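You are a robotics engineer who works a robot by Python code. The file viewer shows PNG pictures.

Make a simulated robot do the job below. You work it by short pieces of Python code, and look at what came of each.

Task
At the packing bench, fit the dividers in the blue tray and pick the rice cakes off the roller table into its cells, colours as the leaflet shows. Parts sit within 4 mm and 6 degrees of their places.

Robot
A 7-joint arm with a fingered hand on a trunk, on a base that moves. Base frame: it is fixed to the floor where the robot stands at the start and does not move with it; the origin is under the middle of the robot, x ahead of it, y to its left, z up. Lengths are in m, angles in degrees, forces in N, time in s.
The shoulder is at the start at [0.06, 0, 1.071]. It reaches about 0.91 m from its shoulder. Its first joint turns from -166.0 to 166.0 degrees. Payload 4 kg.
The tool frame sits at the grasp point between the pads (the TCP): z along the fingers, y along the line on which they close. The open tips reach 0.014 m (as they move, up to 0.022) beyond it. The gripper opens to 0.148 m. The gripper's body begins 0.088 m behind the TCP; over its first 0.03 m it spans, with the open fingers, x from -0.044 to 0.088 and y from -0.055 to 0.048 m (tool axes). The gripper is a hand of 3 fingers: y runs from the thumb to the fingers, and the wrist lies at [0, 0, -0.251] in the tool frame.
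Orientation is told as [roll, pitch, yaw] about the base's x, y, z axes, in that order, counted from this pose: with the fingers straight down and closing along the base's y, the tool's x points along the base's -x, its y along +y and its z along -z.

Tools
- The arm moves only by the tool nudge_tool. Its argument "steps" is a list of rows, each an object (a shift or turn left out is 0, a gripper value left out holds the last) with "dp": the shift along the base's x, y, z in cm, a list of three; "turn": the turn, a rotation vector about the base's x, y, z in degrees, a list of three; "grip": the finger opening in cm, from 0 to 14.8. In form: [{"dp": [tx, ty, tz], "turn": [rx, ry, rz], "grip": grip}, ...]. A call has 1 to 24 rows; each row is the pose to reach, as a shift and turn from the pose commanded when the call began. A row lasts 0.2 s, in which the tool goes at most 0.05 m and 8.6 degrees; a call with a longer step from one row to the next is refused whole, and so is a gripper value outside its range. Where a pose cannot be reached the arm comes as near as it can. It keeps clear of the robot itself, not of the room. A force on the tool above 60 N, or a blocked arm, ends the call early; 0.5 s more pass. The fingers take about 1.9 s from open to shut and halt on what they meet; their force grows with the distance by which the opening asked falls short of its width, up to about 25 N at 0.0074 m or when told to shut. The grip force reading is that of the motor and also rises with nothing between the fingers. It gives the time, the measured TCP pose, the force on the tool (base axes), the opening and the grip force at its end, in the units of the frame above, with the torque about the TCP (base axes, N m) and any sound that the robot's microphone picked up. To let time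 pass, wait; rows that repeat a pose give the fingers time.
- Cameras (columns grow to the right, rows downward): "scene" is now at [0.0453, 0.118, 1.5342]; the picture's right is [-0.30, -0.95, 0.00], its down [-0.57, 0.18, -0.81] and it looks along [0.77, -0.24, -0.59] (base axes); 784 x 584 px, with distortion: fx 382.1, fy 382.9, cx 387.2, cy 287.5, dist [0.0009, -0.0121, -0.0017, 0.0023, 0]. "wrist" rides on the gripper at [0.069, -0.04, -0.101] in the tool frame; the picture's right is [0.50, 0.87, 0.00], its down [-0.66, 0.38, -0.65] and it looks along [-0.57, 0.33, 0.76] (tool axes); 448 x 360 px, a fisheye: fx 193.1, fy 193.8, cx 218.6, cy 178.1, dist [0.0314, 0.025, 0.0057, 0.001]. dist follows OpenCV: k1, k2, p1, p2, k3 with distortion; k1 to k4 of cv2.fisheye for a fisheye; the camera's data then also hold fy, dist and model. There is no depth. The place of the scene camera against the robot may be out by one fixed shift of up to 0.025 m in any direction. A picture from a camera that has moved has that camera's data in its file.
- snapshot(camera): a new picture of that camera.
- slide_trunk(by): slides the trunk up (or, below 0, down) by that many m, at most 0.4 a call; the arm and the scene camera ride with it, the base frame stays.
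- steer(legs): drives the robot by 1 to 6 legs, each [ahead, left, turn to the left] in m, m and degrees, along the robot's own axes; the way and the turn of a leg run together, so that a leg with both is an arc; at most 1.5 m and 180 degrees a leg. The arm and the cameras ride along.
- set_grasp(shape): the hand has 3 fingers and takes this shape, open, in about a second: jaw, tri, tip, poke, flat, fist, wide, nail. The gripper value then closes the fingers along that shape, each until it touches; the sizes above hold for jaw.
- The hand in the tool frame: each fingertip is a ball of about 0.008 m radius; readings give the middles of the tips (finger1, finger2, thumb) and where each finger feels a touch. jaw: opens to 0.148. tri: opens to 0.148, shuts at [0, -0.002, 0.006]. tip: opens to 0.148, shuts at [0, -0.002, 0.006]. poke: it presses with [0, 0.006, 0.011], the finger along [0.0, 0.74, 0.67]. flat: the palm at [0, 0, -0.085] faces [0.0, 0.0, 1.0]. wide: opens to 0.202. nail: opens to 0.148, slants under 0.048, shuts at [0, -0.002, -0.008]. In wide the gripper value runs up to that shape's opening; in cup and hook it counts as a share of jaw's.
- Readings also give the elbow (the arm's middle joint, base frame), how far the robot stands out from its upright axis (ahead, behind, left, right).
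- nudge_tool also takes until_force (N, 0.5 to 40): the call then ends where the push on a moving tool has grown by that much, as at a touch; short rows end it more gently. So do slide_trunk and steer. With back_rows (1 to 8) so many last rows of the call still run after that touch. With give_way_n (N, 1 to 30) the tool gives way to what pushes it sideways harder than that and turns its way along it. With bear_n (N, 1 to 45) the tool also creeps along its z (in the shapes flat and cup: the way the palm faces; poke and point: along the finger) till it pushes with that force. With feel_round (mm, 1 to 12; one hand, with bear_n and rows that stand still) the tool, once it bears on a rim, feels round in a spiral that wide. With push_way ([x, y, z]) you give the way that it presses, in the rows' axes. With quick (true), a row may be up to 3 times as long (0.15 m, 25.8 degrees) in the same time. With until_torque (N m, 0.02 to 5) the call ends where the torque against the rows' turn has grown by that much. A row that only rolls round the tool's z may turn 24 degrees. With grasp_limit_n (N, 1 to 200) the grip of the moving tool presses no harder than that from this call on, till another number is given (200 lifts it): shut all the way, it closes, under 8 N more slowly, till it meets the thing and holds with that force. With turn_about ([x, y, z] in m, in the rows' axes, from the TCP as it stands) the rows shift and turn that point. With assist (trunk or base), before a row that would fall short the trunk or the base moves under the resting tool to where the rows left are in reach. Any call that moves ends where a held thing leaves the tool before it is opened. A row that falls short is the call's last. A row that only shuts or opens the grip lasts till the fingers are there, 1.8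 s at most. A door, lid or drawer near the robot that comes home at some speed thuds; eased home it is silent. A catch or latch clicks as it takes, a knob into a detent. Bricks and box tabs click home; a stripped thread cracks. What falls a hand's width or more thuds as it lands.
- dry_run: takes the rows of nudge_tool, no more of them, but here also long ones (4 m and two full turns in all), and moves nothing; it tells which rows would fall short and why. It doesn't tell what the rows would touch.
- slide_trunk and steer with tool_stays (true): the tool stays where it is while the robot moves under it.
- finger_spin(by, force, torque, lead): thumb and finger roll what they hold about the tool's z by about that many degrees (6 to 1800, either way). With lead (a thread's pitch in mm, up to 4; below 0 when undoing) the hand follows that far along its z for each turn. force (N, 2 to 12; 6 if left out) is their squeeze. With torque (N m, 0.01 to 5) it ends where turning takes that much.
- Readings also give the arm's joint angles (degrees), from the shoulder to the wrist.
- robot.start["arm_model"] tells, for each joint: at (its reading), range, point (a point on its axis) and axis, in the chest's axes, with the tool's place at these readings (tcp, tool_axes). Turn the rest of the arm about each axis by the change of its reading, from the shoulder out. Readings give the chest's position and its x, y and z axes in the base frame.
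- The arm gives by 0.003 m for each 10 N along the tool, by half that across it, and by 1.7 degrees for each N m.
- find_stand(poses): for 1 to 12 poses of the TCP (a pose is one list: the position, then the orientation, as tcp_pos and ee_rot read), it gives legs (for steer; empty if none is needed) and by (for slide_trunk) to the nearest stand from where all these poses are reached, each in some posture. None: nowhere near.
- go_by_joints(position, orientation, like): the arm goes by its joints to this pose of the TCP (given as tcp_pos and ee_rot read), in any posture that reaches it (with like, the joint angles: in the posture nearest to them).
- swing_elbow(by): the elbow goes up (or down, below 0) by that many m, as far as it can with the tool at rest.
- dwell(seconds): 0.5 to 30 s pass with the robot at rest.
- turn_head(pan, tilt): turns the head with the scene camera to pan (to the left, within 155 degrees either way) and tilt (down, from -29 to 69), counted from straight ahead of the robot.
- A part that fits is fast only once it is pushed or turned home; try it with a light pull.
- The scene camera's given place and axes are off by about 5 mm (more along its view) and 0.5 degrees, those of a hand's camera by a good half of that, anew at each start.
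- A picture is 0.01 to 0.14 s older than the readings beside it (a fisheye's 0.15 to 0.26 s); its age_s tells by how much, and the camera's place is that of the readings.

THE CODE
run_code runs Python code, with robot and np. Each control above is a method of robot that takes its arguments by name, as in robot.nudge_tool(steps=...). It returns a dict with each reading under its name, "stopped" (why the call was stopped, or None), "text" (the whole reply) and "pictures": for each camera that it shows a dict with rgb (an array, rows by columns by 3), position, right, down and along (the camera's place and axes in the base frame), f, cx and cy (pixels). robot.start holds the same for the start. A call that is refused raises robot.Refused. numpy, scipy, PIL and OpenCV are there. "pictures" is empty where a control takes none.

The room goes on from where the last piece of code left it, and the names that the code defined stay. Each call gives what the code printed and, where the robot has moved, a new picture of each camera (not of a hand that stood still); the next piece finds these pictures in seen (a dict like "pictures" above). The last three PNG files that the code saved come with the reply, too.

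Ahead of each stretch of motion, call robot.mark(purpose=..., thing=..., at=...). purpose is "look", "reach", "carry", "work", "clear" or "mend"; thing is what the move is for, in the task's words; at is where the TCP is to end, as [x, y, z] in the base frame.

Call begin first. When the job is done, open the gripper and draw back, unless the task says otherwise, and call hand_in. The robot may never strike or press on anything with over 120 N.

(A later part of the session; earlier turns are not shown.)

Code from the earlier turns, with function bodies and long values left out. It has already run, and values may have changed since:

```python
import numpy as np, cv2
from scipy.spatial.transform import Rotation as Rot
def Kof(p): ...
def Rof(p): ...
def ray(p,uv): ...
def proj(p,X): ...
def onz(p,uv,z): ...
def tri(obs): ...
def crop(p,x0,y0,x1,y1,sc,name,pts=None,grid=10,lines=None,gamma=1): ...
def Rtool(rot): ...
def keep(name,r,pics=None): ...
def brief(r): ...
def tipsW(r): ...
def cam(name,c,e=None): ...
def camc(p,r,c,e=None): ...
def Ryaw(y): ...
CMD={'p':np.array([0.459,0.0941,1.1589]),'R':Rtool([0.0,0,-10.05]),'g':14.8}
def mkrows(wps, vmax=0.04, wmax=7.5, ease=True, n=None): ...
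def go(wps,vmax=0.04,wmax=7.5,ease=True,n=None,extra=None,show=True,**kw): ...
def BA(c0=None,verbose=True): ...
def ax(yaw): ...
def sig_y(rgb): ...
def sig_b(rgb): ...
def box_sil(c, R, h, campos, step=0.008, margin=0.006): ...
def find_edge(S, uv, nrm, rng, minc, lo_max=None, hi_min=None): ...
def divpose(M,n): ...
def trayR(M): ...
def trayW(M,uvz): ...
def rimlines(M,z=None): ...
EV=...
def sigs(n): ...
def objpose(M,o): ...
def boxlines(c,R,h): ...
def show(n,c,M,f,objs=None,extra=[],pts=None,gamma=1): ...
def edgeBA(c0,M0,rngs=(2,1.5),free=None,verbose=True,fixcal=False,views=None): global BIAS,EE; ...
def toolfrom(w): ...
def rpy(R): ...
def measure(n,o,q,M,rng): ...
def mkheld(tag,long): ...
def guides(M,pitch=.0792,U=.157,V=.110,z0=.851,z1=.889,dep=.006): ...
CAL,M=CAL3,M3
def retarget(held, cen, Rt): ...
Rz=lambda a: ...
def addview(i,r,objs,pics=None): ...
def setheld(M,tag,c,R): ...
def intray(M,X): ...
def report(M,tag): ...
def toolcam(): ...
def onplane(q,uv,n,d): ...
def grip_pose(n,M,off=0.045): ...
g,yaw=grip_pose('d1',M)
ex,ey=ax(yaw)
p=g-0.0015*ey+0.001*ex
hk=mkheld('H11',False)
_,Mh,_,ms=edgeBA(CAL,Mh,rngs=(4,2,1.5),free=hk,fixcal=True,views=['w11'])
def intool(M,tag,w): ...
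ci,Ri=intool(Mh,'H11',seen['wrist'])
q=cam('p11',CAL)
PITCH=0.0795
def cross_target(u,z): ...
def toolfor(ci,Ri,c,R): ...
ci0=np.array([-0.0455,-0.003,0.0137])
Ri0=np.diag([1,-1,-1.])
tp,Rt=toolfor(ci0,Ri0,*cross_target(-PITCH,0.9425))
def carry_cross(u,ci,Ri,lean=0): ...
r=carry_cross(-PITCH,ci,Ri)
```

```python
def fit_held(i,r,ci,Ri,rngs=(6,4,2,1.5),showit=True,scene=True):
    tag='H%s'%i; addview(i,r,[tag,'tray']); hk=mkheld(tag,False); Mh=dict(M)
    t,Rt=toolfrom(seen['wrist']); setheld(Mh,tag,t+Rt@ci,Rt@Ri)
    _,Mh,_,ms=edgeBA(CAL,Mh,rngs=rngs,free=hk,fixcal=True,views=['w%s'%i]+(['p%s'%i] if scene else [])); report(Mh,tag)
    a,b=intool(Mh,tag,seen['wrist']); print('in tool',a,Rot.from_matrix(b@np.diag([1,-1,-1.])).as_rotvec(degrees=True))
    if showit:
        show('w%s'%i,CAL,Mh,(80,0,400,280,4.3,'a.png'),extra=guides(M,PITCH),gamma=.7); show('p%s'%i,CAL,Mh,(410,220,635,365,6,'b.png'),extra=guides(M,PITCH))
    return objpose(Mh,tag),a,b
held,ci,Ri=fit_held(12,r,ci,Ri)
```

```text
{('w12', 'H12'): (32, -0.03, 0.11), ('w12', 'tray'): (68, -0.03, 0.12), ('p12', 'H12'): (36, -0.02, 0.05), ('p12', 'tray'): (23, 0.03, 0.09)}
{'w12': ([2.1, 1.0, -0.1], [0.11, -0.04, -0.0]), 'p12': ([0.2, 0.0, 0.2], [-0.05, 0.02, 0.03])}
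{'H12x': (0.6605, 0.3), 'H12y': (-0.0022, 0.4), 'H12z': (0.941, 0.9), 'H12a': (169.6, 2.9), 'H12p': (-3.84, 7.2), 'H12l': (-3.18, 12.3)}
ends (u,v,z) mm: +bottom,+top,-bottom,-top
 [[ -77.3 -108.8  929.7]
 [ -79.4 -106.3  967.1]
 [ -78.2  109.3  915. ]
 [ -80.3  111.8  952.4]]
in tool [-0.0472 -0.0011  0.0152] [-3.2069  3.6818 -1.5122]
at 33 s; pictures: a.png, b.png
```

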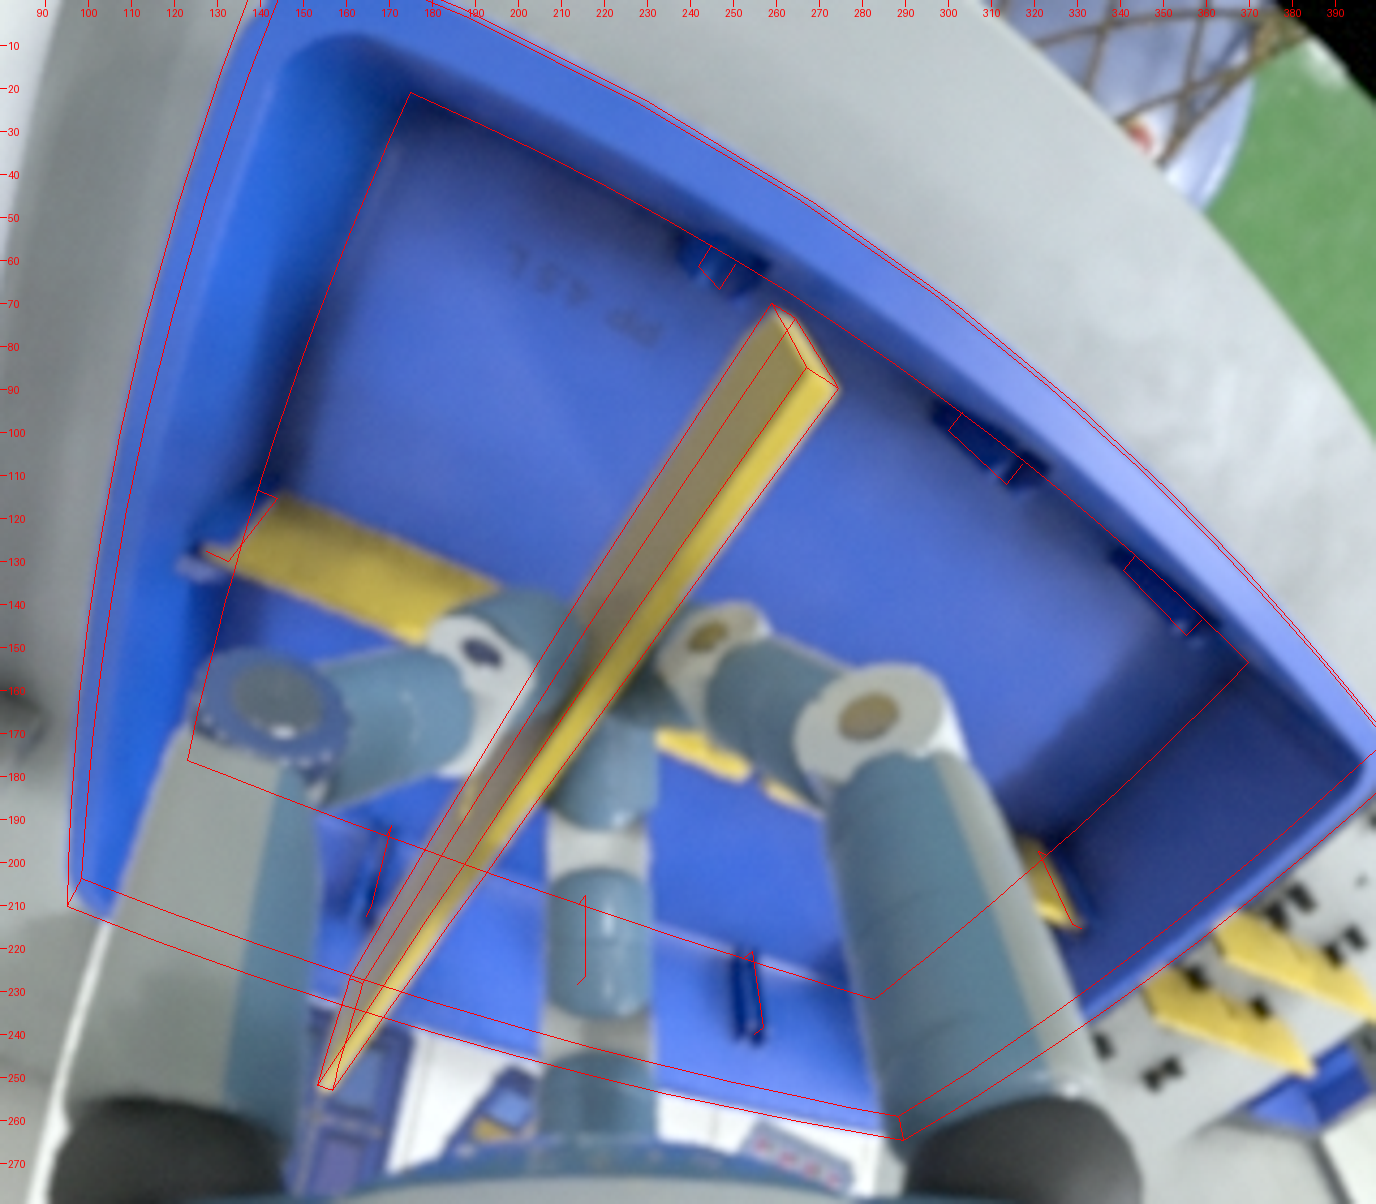

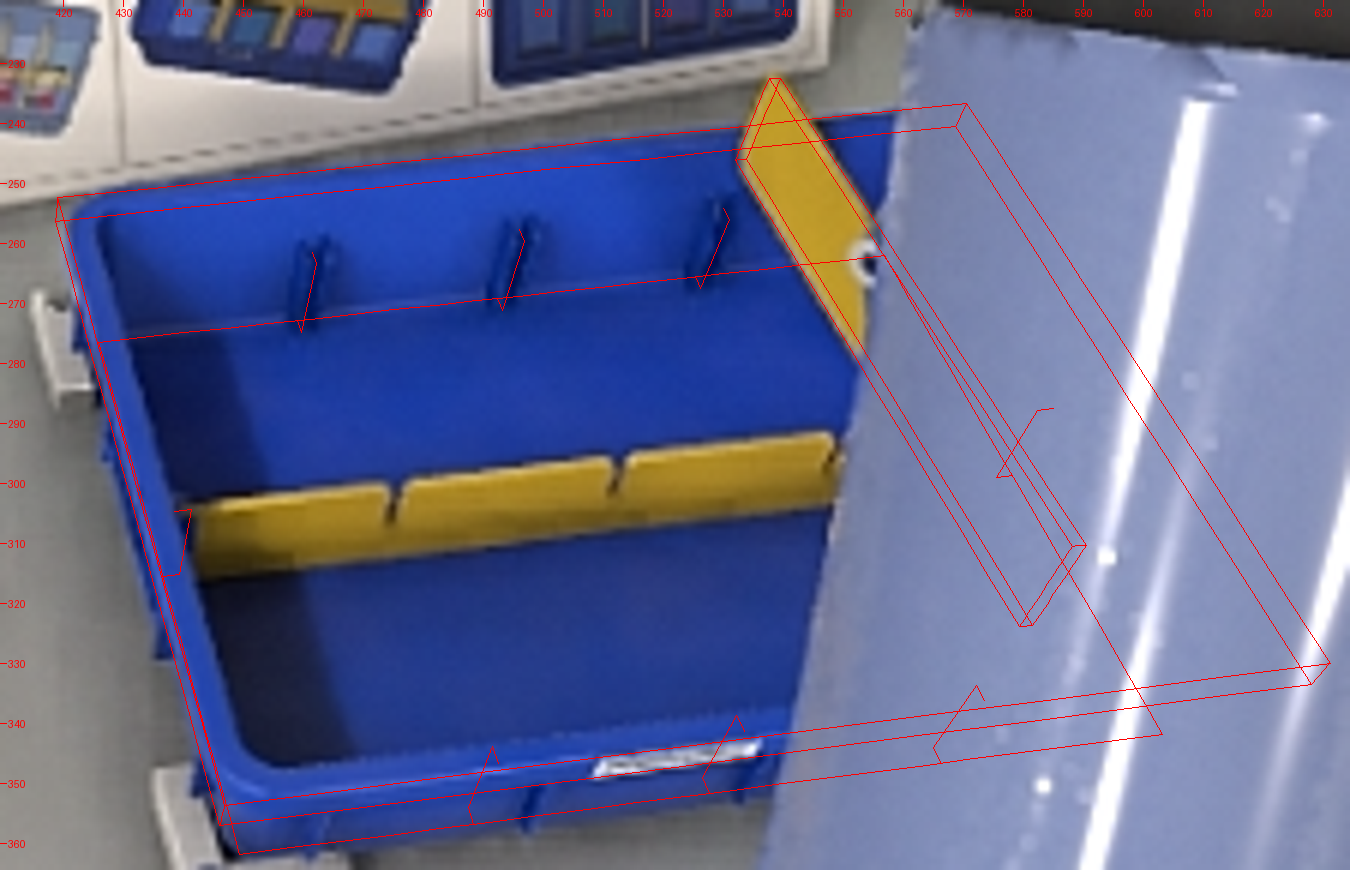

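```python
hk=mkheld('H12',False); Mh=dict(M); setheld(Mh,'H12',held[0],held[1])
for n in('p9','p10','p11'): EV[n]=['tray']
EV['w9']=['tray']
_,Mh,_,ms=edgeBA(CAL,Mh,rngs=(2,1.5),free=hk+['tx','ty','ta'],fixcal=True,views=['w12','p12','w9','p9','p10','p11']); report(Mh,'H12')
print({k:M[k] for k in('tx','ty')},np.degrees(M['ta']))
```

```text
{('w12', 'H12'): (35, -0.05, 0.1), ('w12', 'tray'): (67, 0.01, 0.13), ('p12', 'H12'): (36, 0.03, 0.06), ('p12', 'tray'): (22, 0.0, 0.1), ('w9', 'tray'): (19, -0.01, 0.2), ('p9', 'tray'): (10, -0.0, 0.12), ('p10', 'tray'): (38, 0.01, 0.09), ('p11', 'tray'): (46, -0.01, 0.09)}
{'w12': ([0.1, 0.4, 0.3], [0.04, -0.02, 0.01]), 'p12': ([-0.1, -0.1, -0.0], [0.01, -0.02, -0.0]), 'w9': ([0.2, -0.2, -0.8], [0.02, 0.01, 0.01]), 'p9': ([-0.0, 0.0, -0.0], [0.01, -0.0, 0.0]), 'p10': ([-0.1, -0.1, 0.0], [-0.0, -0.04, 0.0]), 'p11': ([-0.1, -0.1, 0.0], [-0.0, -0.04, 0.0])}
{'H12x': (0.6586, 0.4), 'H12y': (-0.0025, 0.5), 'H12z': (0.9402, 0.9), 'H12a': (169.57, 3.0), 'H12p': (-3.83, 7.2), 'H12l': (-3.2, 12.3), 'tx': (0.6707, 0.4), 'ty': (0.0748, 0.5), 'ta': (79.81, 1.1)}
ends (u,v,z) mm: +bottom,+top,-bottom,-top
 [[ -76.7 -108.5  928.9]
 [ -78.8 -106.   966.3]
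 [ -77.6  109.6  914.2]
 [ -79.7  112.1  951.6]]
{'tx': np.float64(0.6728776719253452), 'ty': np.float64(0.07561029752487994)} 79.84033266503604
at 33 s; pictures: none, as the robot has not moved
```

```python
M.update(tx=Mh['tx'],ty=Mh['ty'],ta=Mh['ta']); held=objpose(Mh,'H12')
def lower_cross(held,u,z1,z2,**kw):
    pa,R=retarget(held,*cross_target(u,z1)); pb,_=retarget(held,*cross_target(u,z2)); print(pb,rpy(R))
    return go([(pa,R),(pb,R)],**kw)
r=lower_cross(held,-0.079,0.938,0.917,vmax=0.011,wmax=2.6,extra=[{},{}])
```

```text
[0.6116 0.0103 0.9319] [ -3.1019  -3.9143 -11.5439]
time_s: 34.6
tcp_pos: [0.6118, 0.0095, 0.9315]
ee_rot: [-3.2, -3.8, -11.5]
force: [0.1, -0.4, 1.3]
mean force: [0.33, 0.1, -0.75]
torque: [0.01, 0.01, 0.0]
width: 0.0046
grip_force: 15.9
shape: jaw
fingertips: [[0.0049, 0.0043, 0.0048], [-0.0056, 0.0038, 0.0038], [0.0001, -0.0102, 0.0047]]
touch: [-, -, [0.0001, -0.0053, 0.0055]]
joint angles: [9.8, 26.9, -28.5, 106.1, 16.6, 46.1, -134.8]
elbow: [0.4363, 0.2482, 1.3581]
joints allow a turn about the tool's z of: [340.0, -100.0]
trunk travel left (down, up): [-0.507, 0.083]
robot x, y, heading: [0.2159, 0.338, -10.1]
stands out: [0.497, 0.347, 0.326, 0.324]
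chest position: [0.2138, 0.3381, 1.0726]
chest axes: [[0.9845, -0.1756, 0.0], [0.1756, 0.9845, 0.0], [0.0, 0.0, 1.0]]
head pan, tilt: [-8.1, 49.9]
cmd [0.6116 0.0103 0.9319] err mm [ 0.2 -0.8 -0.4]
at 35 s; pictures: scene, wrist
```

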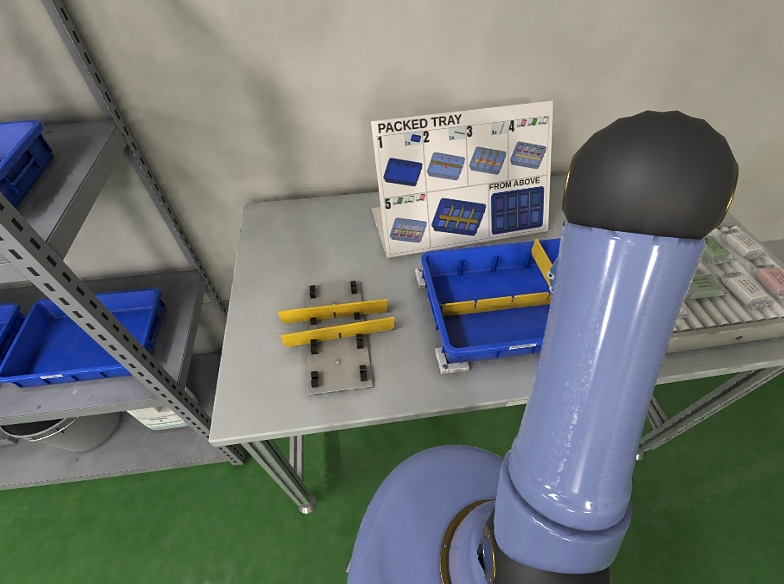

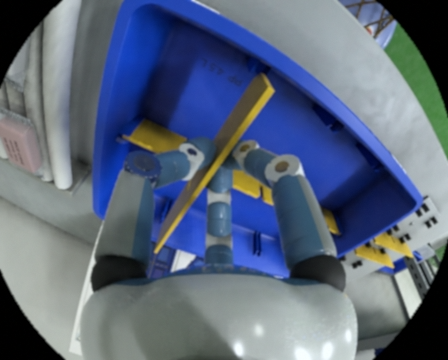

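```python
held,ci,Ri=fit_held(13,r,ci,Ri,rngs=(3,2,1.5))
```

```text
{('w13', 'H13'): (35, 0.04, 0.11), ('w13', 'tray'): (47, -0.06, 0.12), ('p13', 'H13'): (36, 0.03, 0.06), ('p13', 'tray'): (24, 0.01, 0.09)}
{'w13': ([-0.5, 0.2, -0.6], [-0.05, 0.08, -0.06]), 'p13': ([-0.1, -0.1, -0.0], [0.01, -0.02, 0.01])}
{'H13x': (0.6581, 0.4), 'H13y': (-0.0028, 0.4), 'H13z': (0.9167, 1.0), 'H13a': (169.74, 3.0), 'H13p': (-0.06, 8.7), 'H13l': (-0.15, 12.0)}
ends (u,v,z) mm: +bottom,+top,-bottom,-top
 [[ -78.3 -108.   898. ]
 [ -78.4 -108.   935.6]
 [ -78.6  110.6  897.8]
 [ -78.7  110.6  935.3]]
in tool [-0.045  -0.0022  0.018 ] [-3.3207  3.8401 -1.2789]
at 35 s; pictures: a.png, b.png
```

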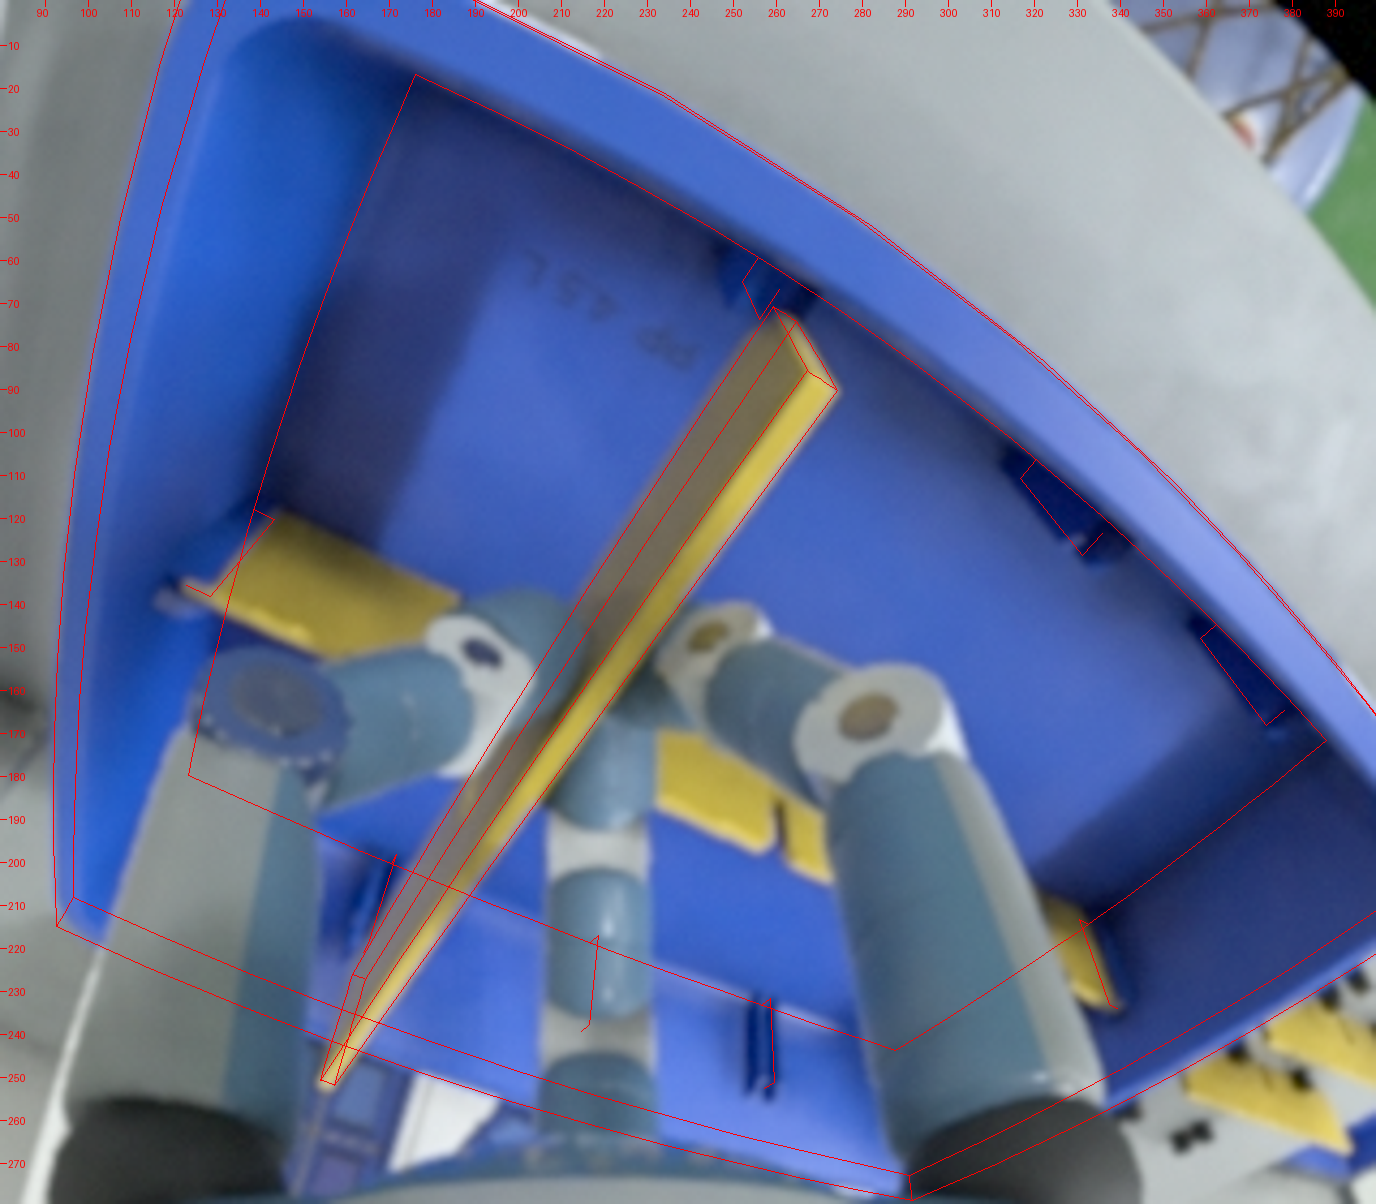

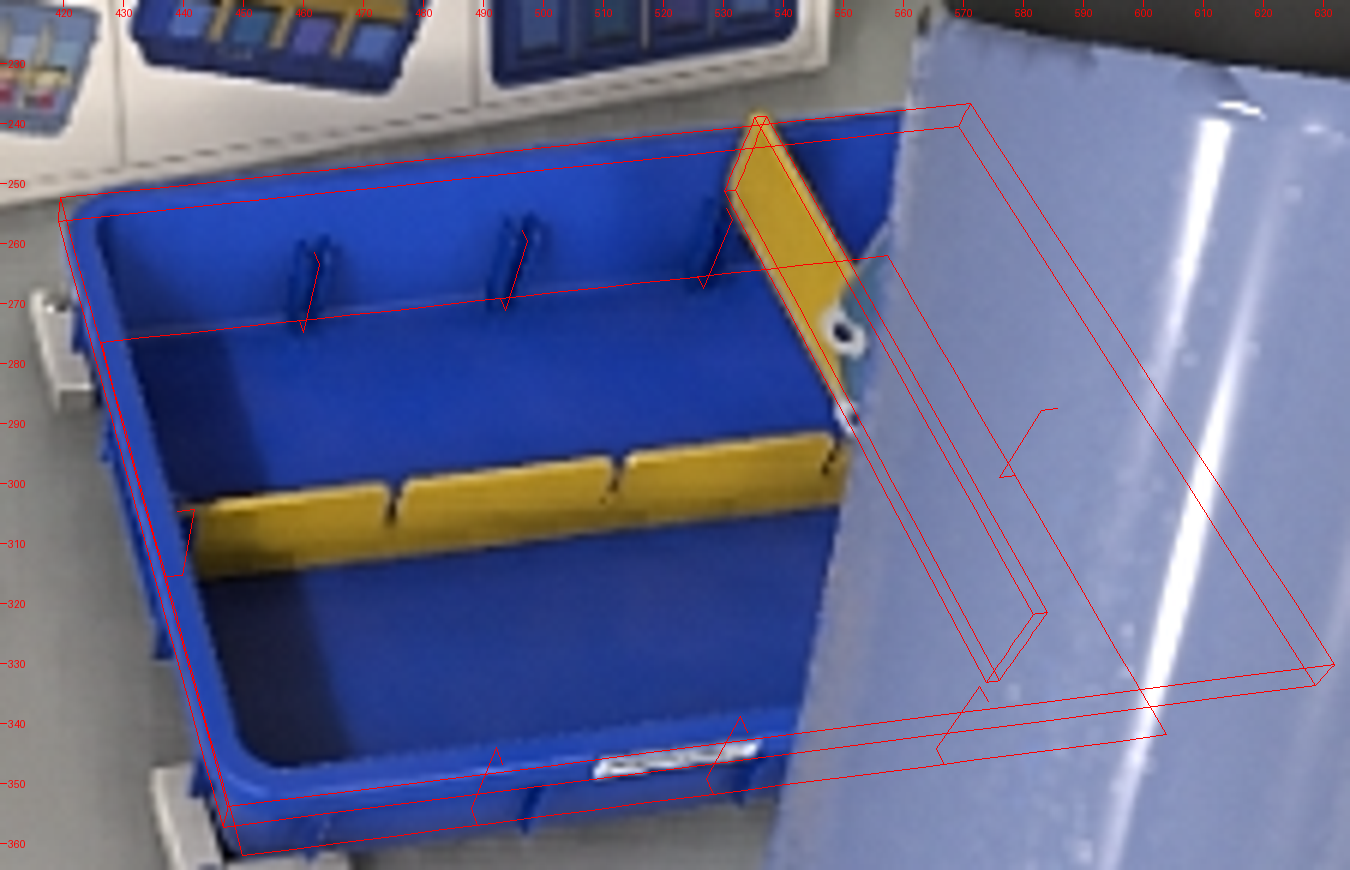

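```python
r=lower_cross(held,-0.079,0.913,0.865,vmax=0.0045,wmax=0.7,ease=False,until_force=4)
```

```text
[0.6102 0.0101 0.8801] [ -3.2528  -3.9764 -11.4612]
time_s: 37.8
tcp_pos: [0.6105, 0.0093, 0.8829]
ee_rot: [-3.2, -3.9, -11.5]
force: [0.5, 0.0, 0.2]
torque: [0.01, -0.02, 0.04]
width: 0.005
grip_force: 15.8
shape: jaw
fingertips: [[0.0049, 0.0043, 0.0048], [-0.0056, 0.0038, 0.0038], [0.0001, -0.0102, 0.0047]]
touch: [-, -, [-0.0006, -0.0046, 0.0057]]
joint angles: [12.7, 31.5, -25.1, 108.6, 19.5, 39.0, -137.3]
elbow: [0.4534, 0.2337, 1.3439]
joints allow a turn about the tool's z of: [340.0, -100.0]
trunk travel left (down, up): [-0.507, 0.083]
robot x, y, heading: [0.2159, 0.338, -10.1]
stands out: [0.495, 0.347, 0.326, 0.324]
chest position: [0.2138, 0.3381, 1.0726]
chest axes: [[0.9845, -0.1756, 0.0], [0.1756, 0.9845, 0.0], [0.0, 0.0, 1.0]]
head pan, tilt: [-8.1, 50.0]
stopped in row 12: the force on the tool changed by as much as was asked; the commanded pose now lies on the row's line, as far along as the tool got
cmd [0.6105 0.0093 0.8829] err mm [0. 0. 0.]
at 38 s; pictures: scene, wrist
```

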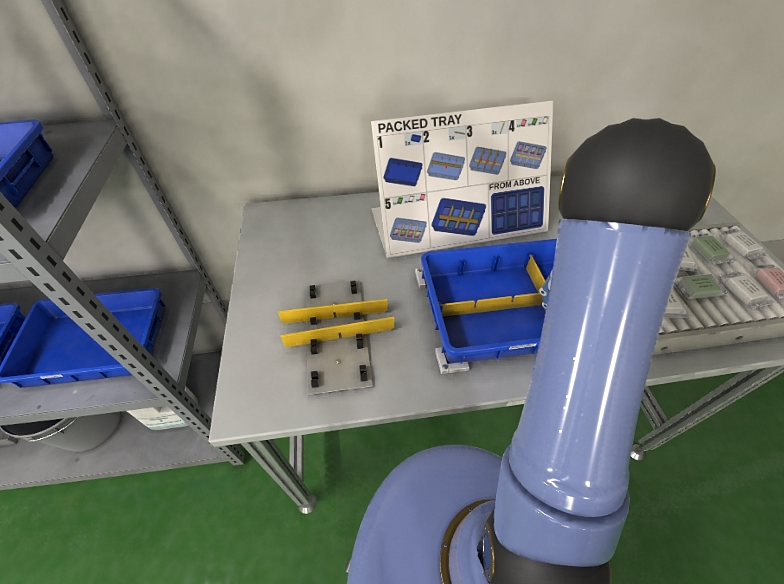

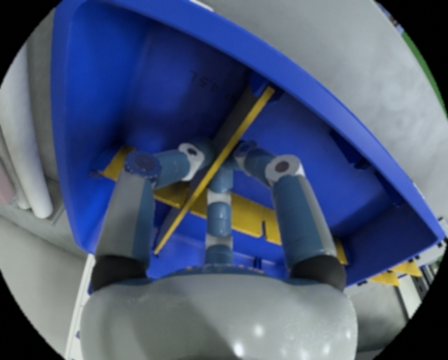

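```python
held,ci_,Ri_=fit_held(14,r,ci,Ri,rngs=(3,2,1.5),showit=False)
q=cam('w14',CAL); Mh=dict(M); setheld(Mh,'H14',*cross_target(-.079,.870))
show('w14',CAL,Mh,(80,40,360,290,5,'a.png'),objs=['H14'],gamma=.6); show('p14',CAL,Mh,(490,240,570,320,10,'b.png'),objs=['H14'],gamma=.7)
```

```text
{('w14', 'H14'): (25, 0.01, 0.07), ('w14', 'tray'): (26, -0.1, 0.18), ('p14', 'H14'): (29, 0.01, 0.06), ('p14', 'tray'): (27, 0.02, 0.09)}
{'w14': ([0.8, 0.4, -0.5], [-0.01, 0.03, -0.06]), 'p14': ([-0.0, 0.1, -0.1], [0.01, 0.02, 0.01])}
{'H14x': (0.6526, 1.5), 'H14y': (-0.0018, 0.6), 'H14z': (0.8689, 1.7), 'H14a': (169.91, 4.7), 'H14p': (-0.29, 14.4), 'H14l': (-0.36, 14.4)}
ends (u,v,z) mm: +bottom,+top,-bottom,-top
 [[ -78.6 -113.7  850.7]
 [ -78.8 -113.5  888.2]
 [ -78.2  104.9  849.6]
 [ -78.4  105.1  887.1]]
in tool [-0.0427 -0.0015  0.0172] [-3.6062  4.0708 -1.5304]
at 38 s; pictures: a.png, b.png
```

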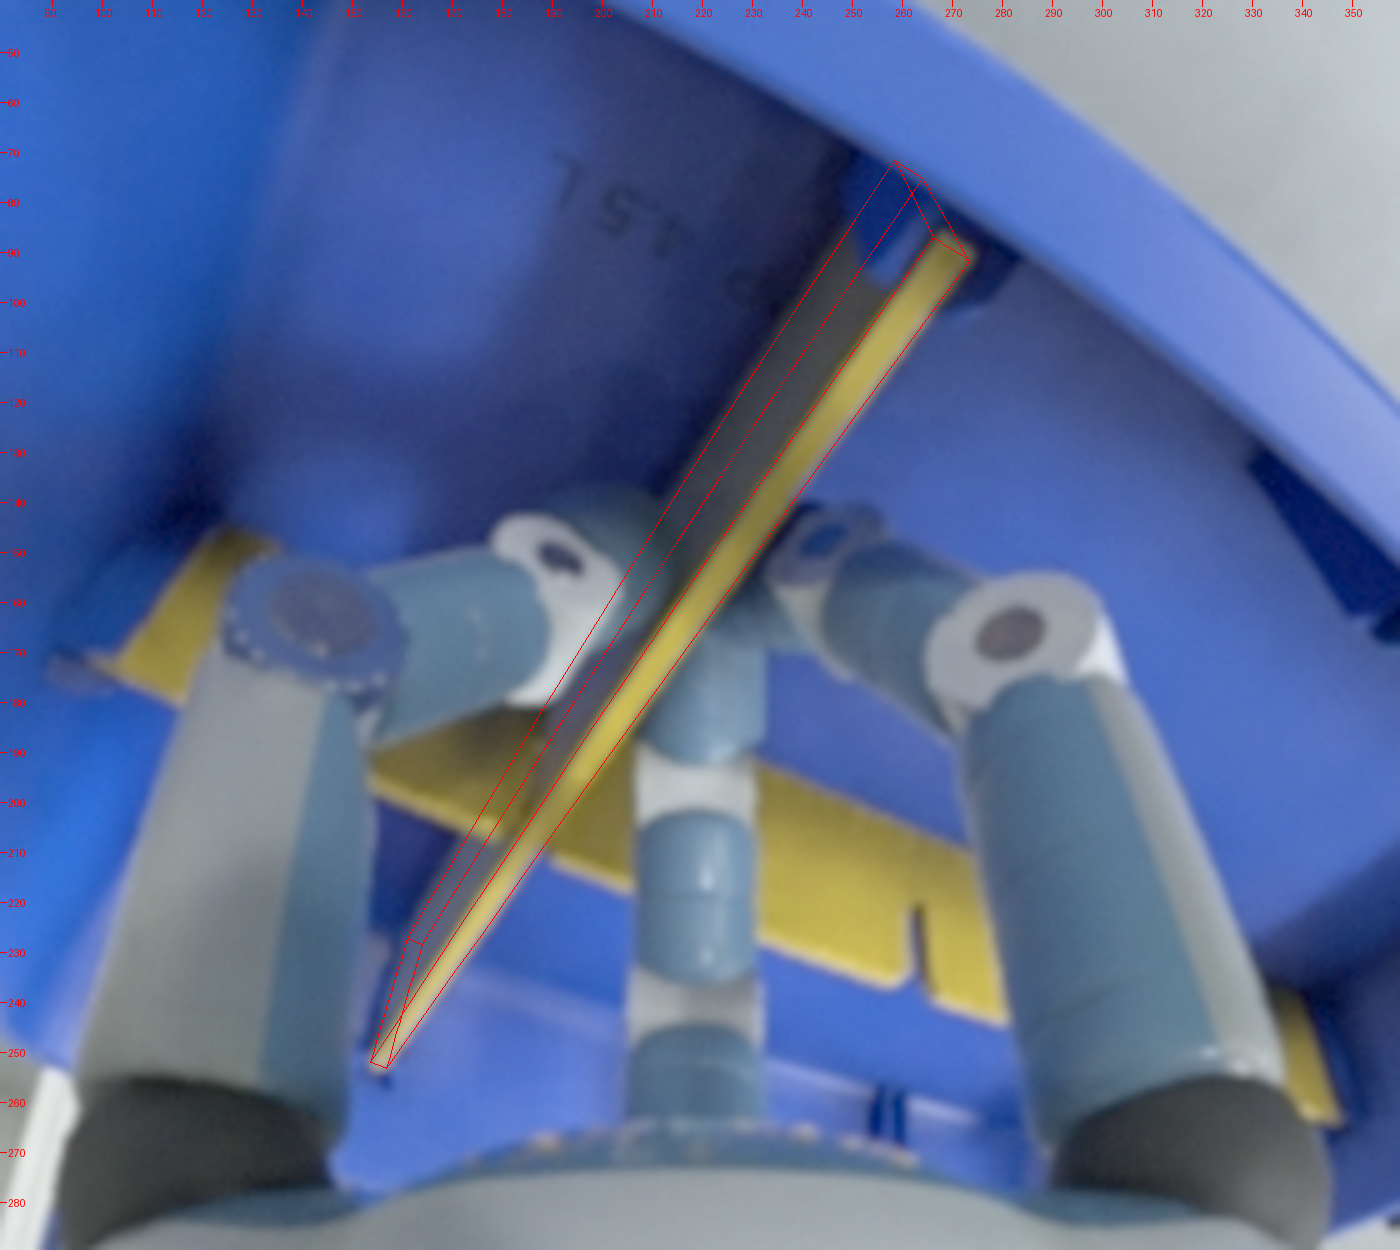

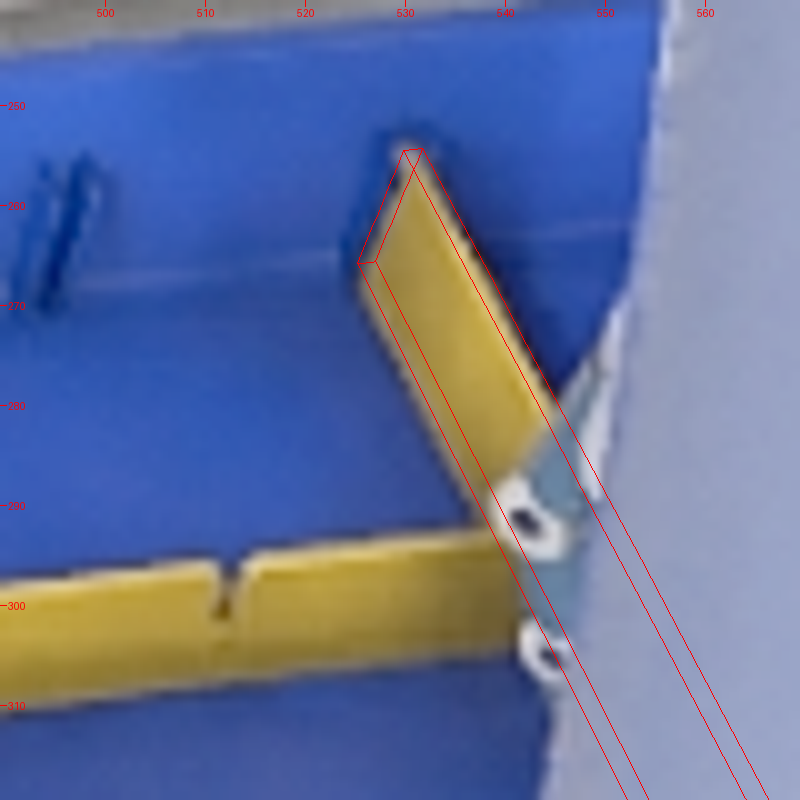

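```python
EV['p14']=['d2','d3']; _,Mt,_,_=edgeBA(CAL,M,rngs=(2,1.5),free=['d2x','d2y','d2a','d3x','d3y','d3a'],fixcal=True,views=['p14'],verbose=False)
print({k:round((Mt[k]-M[k])*1000,1) for k in ['d2x','d2y','d2a','d3x','d3y','d3a']})
CMD.update(p=np.array([0.6102,0.0101,0.8829]),R=Rtool([-3.25,-3.98,-11.46]),g=0)
def release_and_fetch(n):
    robot.mark(purpose='clear',thing='cross divider',at=list(CMD['p']+[0,0,0.08]))
    r=robot.nudge_tool(steps=[{'grip':2.8}]); CMD['g']=2.8; print('open',r['width'],r['force'],r.get('touch'))
    g,yaw=grip_pose(n,M); ex,ey=ax(yaw); p=g-0.0013*ey+0.001*ex; c0=CMD['p'].copy()
    robot.mark(purpose='reach',thing='cross divider',at=[p[0],p[1],0.8865])
    a=c0+(p-c0)*0.08; a[2]=0.965; b=c0+(p-c0)*0.9; b[2]=0.965
    r=go([(c0+[0,0,0.04],CMD['R']),(a,-18,3.0),(b,yaw+5,3.4),([p[0],p[1],0.94],yaw),([p[0],p[1],0.912],yaw)],vmax=0.04,show=False)
    print(r['tcp_pos'],r['ee_rot'],r['stopped'],p,yaw)
    if r['stopped']: return r
    return go([([p[0],p[1],0.8865],yaw)],vmax=0.013,extra=[{'grip':0},{'grip':0},{'grip':0}],grasp_limit_n=20)
if max(abs(Mt[k]-M[k]) for k in('d2x','d2y'))<0.0015: r=release_and_fetch('d2')
```

```text
{'d2x': np.float64(-0.5), 'd2y': np.float64(-0.5), 'd2a': np.float64(0.5), 'd3x': np.float64(-0.5), 'd3y': np.float64(-0.5), 'd3a': np.float64(0.9)}
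open 0.0272 [-0.1, -0.3, 0.0] None
[0.7189, 0.4818, 0.9115] [-0.2, 0.3, -96.9] None [0.7185 0.4824 0.    ] -97.00682210709135
time_s: 45.6
tcp_pos: [0.7185, 0.4833, 0.8862]
ee_rot: [-0.2, 0.4, -96.8]
force: [0.2, -0.8, -1.4]
mean force: [-0.12, 0.15, 0.13]
torque: [0.0, -0.01, -0.01]
width: 0.0022
grip_force: 20.4
shape: jaw
fingertips: [[0.005, 0.0037, 0.0055], [-0.0048, 0.0033, 0.0048], [0.0, -0.0103, 0.005]]
touch: [-, -, [0.0, -0.0051, 0.0049]]
joint angles: [-51.8, 36.2, -30.1, 101.1, 23.7, 49.0, 7.4]
elbow: [0.4562, 0.4633, 1.3248]
joints allow a turn about the tool's z of: [190.0, -240.0]
trunk travel left (down, up): [-0.507, 0.083]
robot x, y, heading: [0.2159, 0.338, -10.1]
stands out: [0.521, 0.347, 0.326, 0.324]
chest position: [0.2139, 0.3383, 1.0723]
chest axes: [[0.9845, -0.1756, -0.0001], [0.1756, 0.9845, -0.0002], [0.0001, 0.0001, 1.0]]
head pan, tilt: [-8.1, 50.0]
cmd [0.7185 0.4824 0.8865] err mm [ 0.   0.9 -0.3]
at 46 s; pictures: scene, wrist
```

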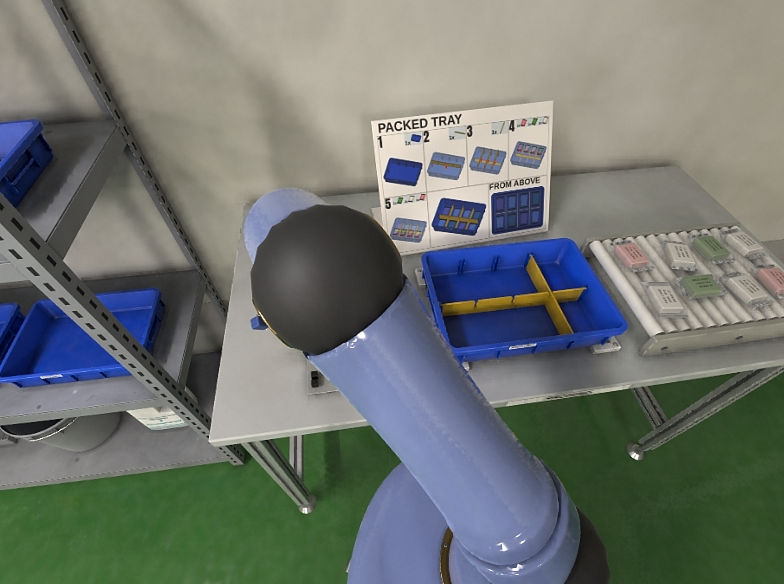

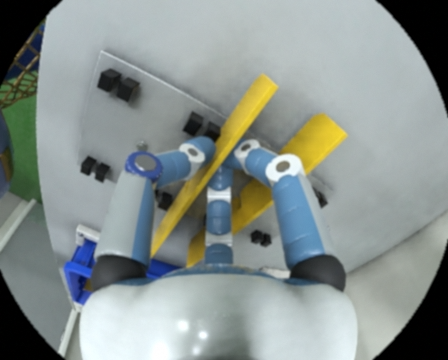

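```python
def after_grip(i,r,n):
    tag='H%s'%i; addview(i,r,[tag]); EV['p%s'%i]=['tray']; hk=mkheld(tag,False); Mh=dict(M); setheld(Mh,tag,*objpose(M,n)[:2])
    _,Mh,_,ms=edgeBA(CAL,Mh,rngs=(6,4,2,1.5),free=hk+['tx','ty','ta'],fixcal=True,views=['w%s'%i,'p%s'%i])
    ci,Ri=intool(Mh,tag,seen['wrist']); print(ci,Rot.from_matrix(Ri@np.diag([1,-1,-1.])).as_rotvec(degrees=True))
    return ci,Ri
ci,Ri=after_grip(15,r,'d2')
q=cam('p15',CAL); crop(q,430,235,630,355,7,'a.png',pts=proj(q,trayW(M,[[u,v,z] for u in(0,.0795) for v,z in((0,.889),(-.002,.870))])),gamma=.7)
```

```text
{('w15', 'H15'): (63, -0.04, 0.09), ('p15', 'tray'): (51, 0.01, 0.1)}
{'w15': ([0.0, -0.0, -0.0], [-0.0, -0.0, 0.0]), 'p15': ([-0.0, -0.0, -0.0], [-0.01, -0.01, 0.01])}
{'H15x': (0.7096, 0.8), 'H15y': (0.438, 0.6), 'H15z': (0.8722, 2.0), 'H15a': (82.29, 3.8), 'H15p': (-0.15, 10.7), 'H15l': (-2.55, 8.4), 'tx': (0.6712, 1.4), 'ty': (0.0755, 1.5), 'ta': (79.75, 2.9)}
[-0.0448 -0.0043  0.0142] [-2.6846 -0.1782  0.8174]
at 46 s; pictures: a.png
```

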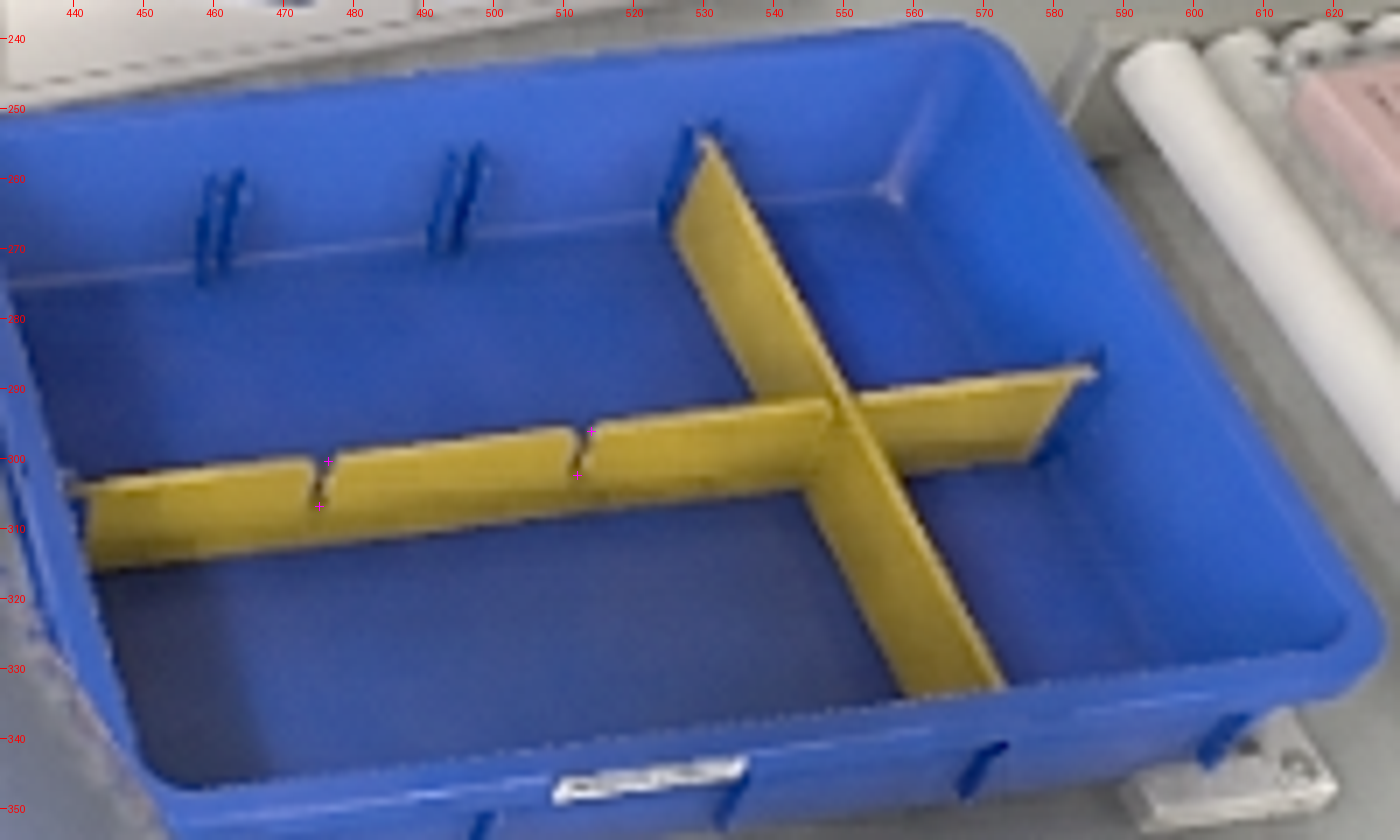

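```python
M.update(tx=0.6710,ty=0.0753,ta=np.radians(79.8))
def carry_cross(u,ci,Ri):
    tp,Rt=toolfor(ci,Ri,*cross_target(u,0.948)); yw=rpy(Rt)[2]
    robot.mark(purpose='carry',thing='cross divider',at=[tp[0],tp[1],0.885])
    c0=CMD['p'].copy(); y0=rpy(CMD['R'])[2]
    mid=c0+(tp-c0)*0.12; mid[2]=0.98; pre=c0+(tp-c0)*0.92; pre[2]=0.98
    rows,p,R,gg=mkrows([(c0+[0,0,0.065],CMD['R']),(mid,y0+8),(pre,yw-5),(tp,Ryaw(yw))],vmax=0.04,wmax=7.5)
    rows=[{'dp':[0,0,0.6],'turn':[0,0,0]}]+rows+[rows[-1]]*2
    r=robot.nudge_tool(steps=rows); CMD.update(p=p,R=R); print(r['text']); return r
r=carry_cross(0.0003,ci,Ri)
```

```text
time_s: 49.3
tcp_pos: [0.6278, 0.0874, 0.962]
ee_rot: [-0.1, 0.2, -9.3]
force: [0.0, 1.0, -0.4]
mean force: [0.0, -0.87, -0.53]
torque: [0.0, 0.01, -0.02]
width: 0.0026
grip_force: 19.5
shape: jaw
fingertips: [[0.005, 0.0037, 0.0055], [-0.0048, 0.0033, 0.0048], [0.0, -0.0103, 0.005]]
touch: [-, -, [0.0005, -0.0045, 0.0052]]
joint angles: [0.6, 21.5, -28.3, 107.5, 12.2, 54.0, -125.2]
elbow: [0.4228, 0.2813, 1.3745]
joints allow a turn about the tool's z of: [340.0, -50.0]
trunk travel left (down, up): [-0.507, 0.083]
robot x, y, heading: [0.2159, 0.338, -10.1]
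stands out: [0.506, 0.347, 0.326, 0.324]
chest position: [0.2139, 0.3382, 1.0725]
chest axes: [[0.9845, -0.1756, 0.0], [0.1756, 0.9845, -0.0001], [0.0, 0.0001, 1.0]]
head pan, tilt: [-8.1, 49.9]
at 49 s; pictures: scene, wrist
```

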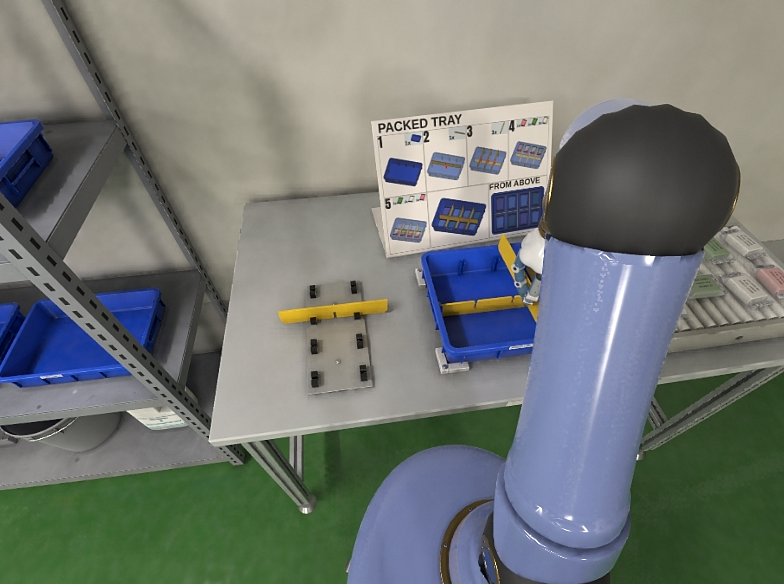

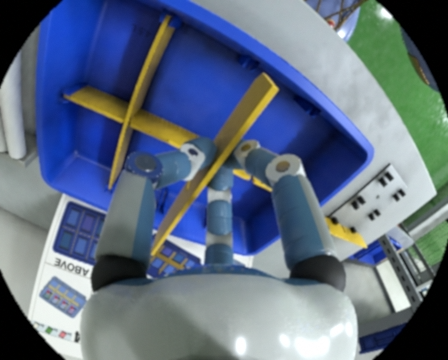

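```python
Rs=Rot.from_rotvec([0,2.5,0],degrees=True).as_matrix()
held,ci,Ri=fit_held(16,r,ci+[0,0,.002],Rs@Ri)
```

```text
{('w16', 'H16'): (33, -0.03, 0.1), ('w16', 'tray'): (55, -0.08, 0.36), ('p16', 'H16'): (40, 0.04, 0.09), ('p16', 'tray'): (15, 0.02, 0.07)}
{'w16': ([0.0, 1.9, -0.3], [0.04, -0.11, -0.19]), 'p16': ([0.0, 0.1, -0.0], [0.01, 0.02, 0.01])}
{'H16x': (0.6715, 0.2), 'H16y': (0.0782, 0.4), 'H16z': (0.9471, 0.8), 'H16a': (170.57, 1.7), 'H16p': (-2.54, 3.7), 'H16l': (-3.06, 11.7)}
ends (u,v,z) mm: +bottom,+top,-bottom,-top
 [[   2.5 -110.1  933.2]
 [   0.5 -108.4  970.6]
 [   5.4  108.3  923.5]
 [   3.4  110.   960.9]]
in tool [-0.0437 -0.0017  0.0142] [-3.236   2.4755  0.1008]
at 49 s; pictures: a.png, b.png
```

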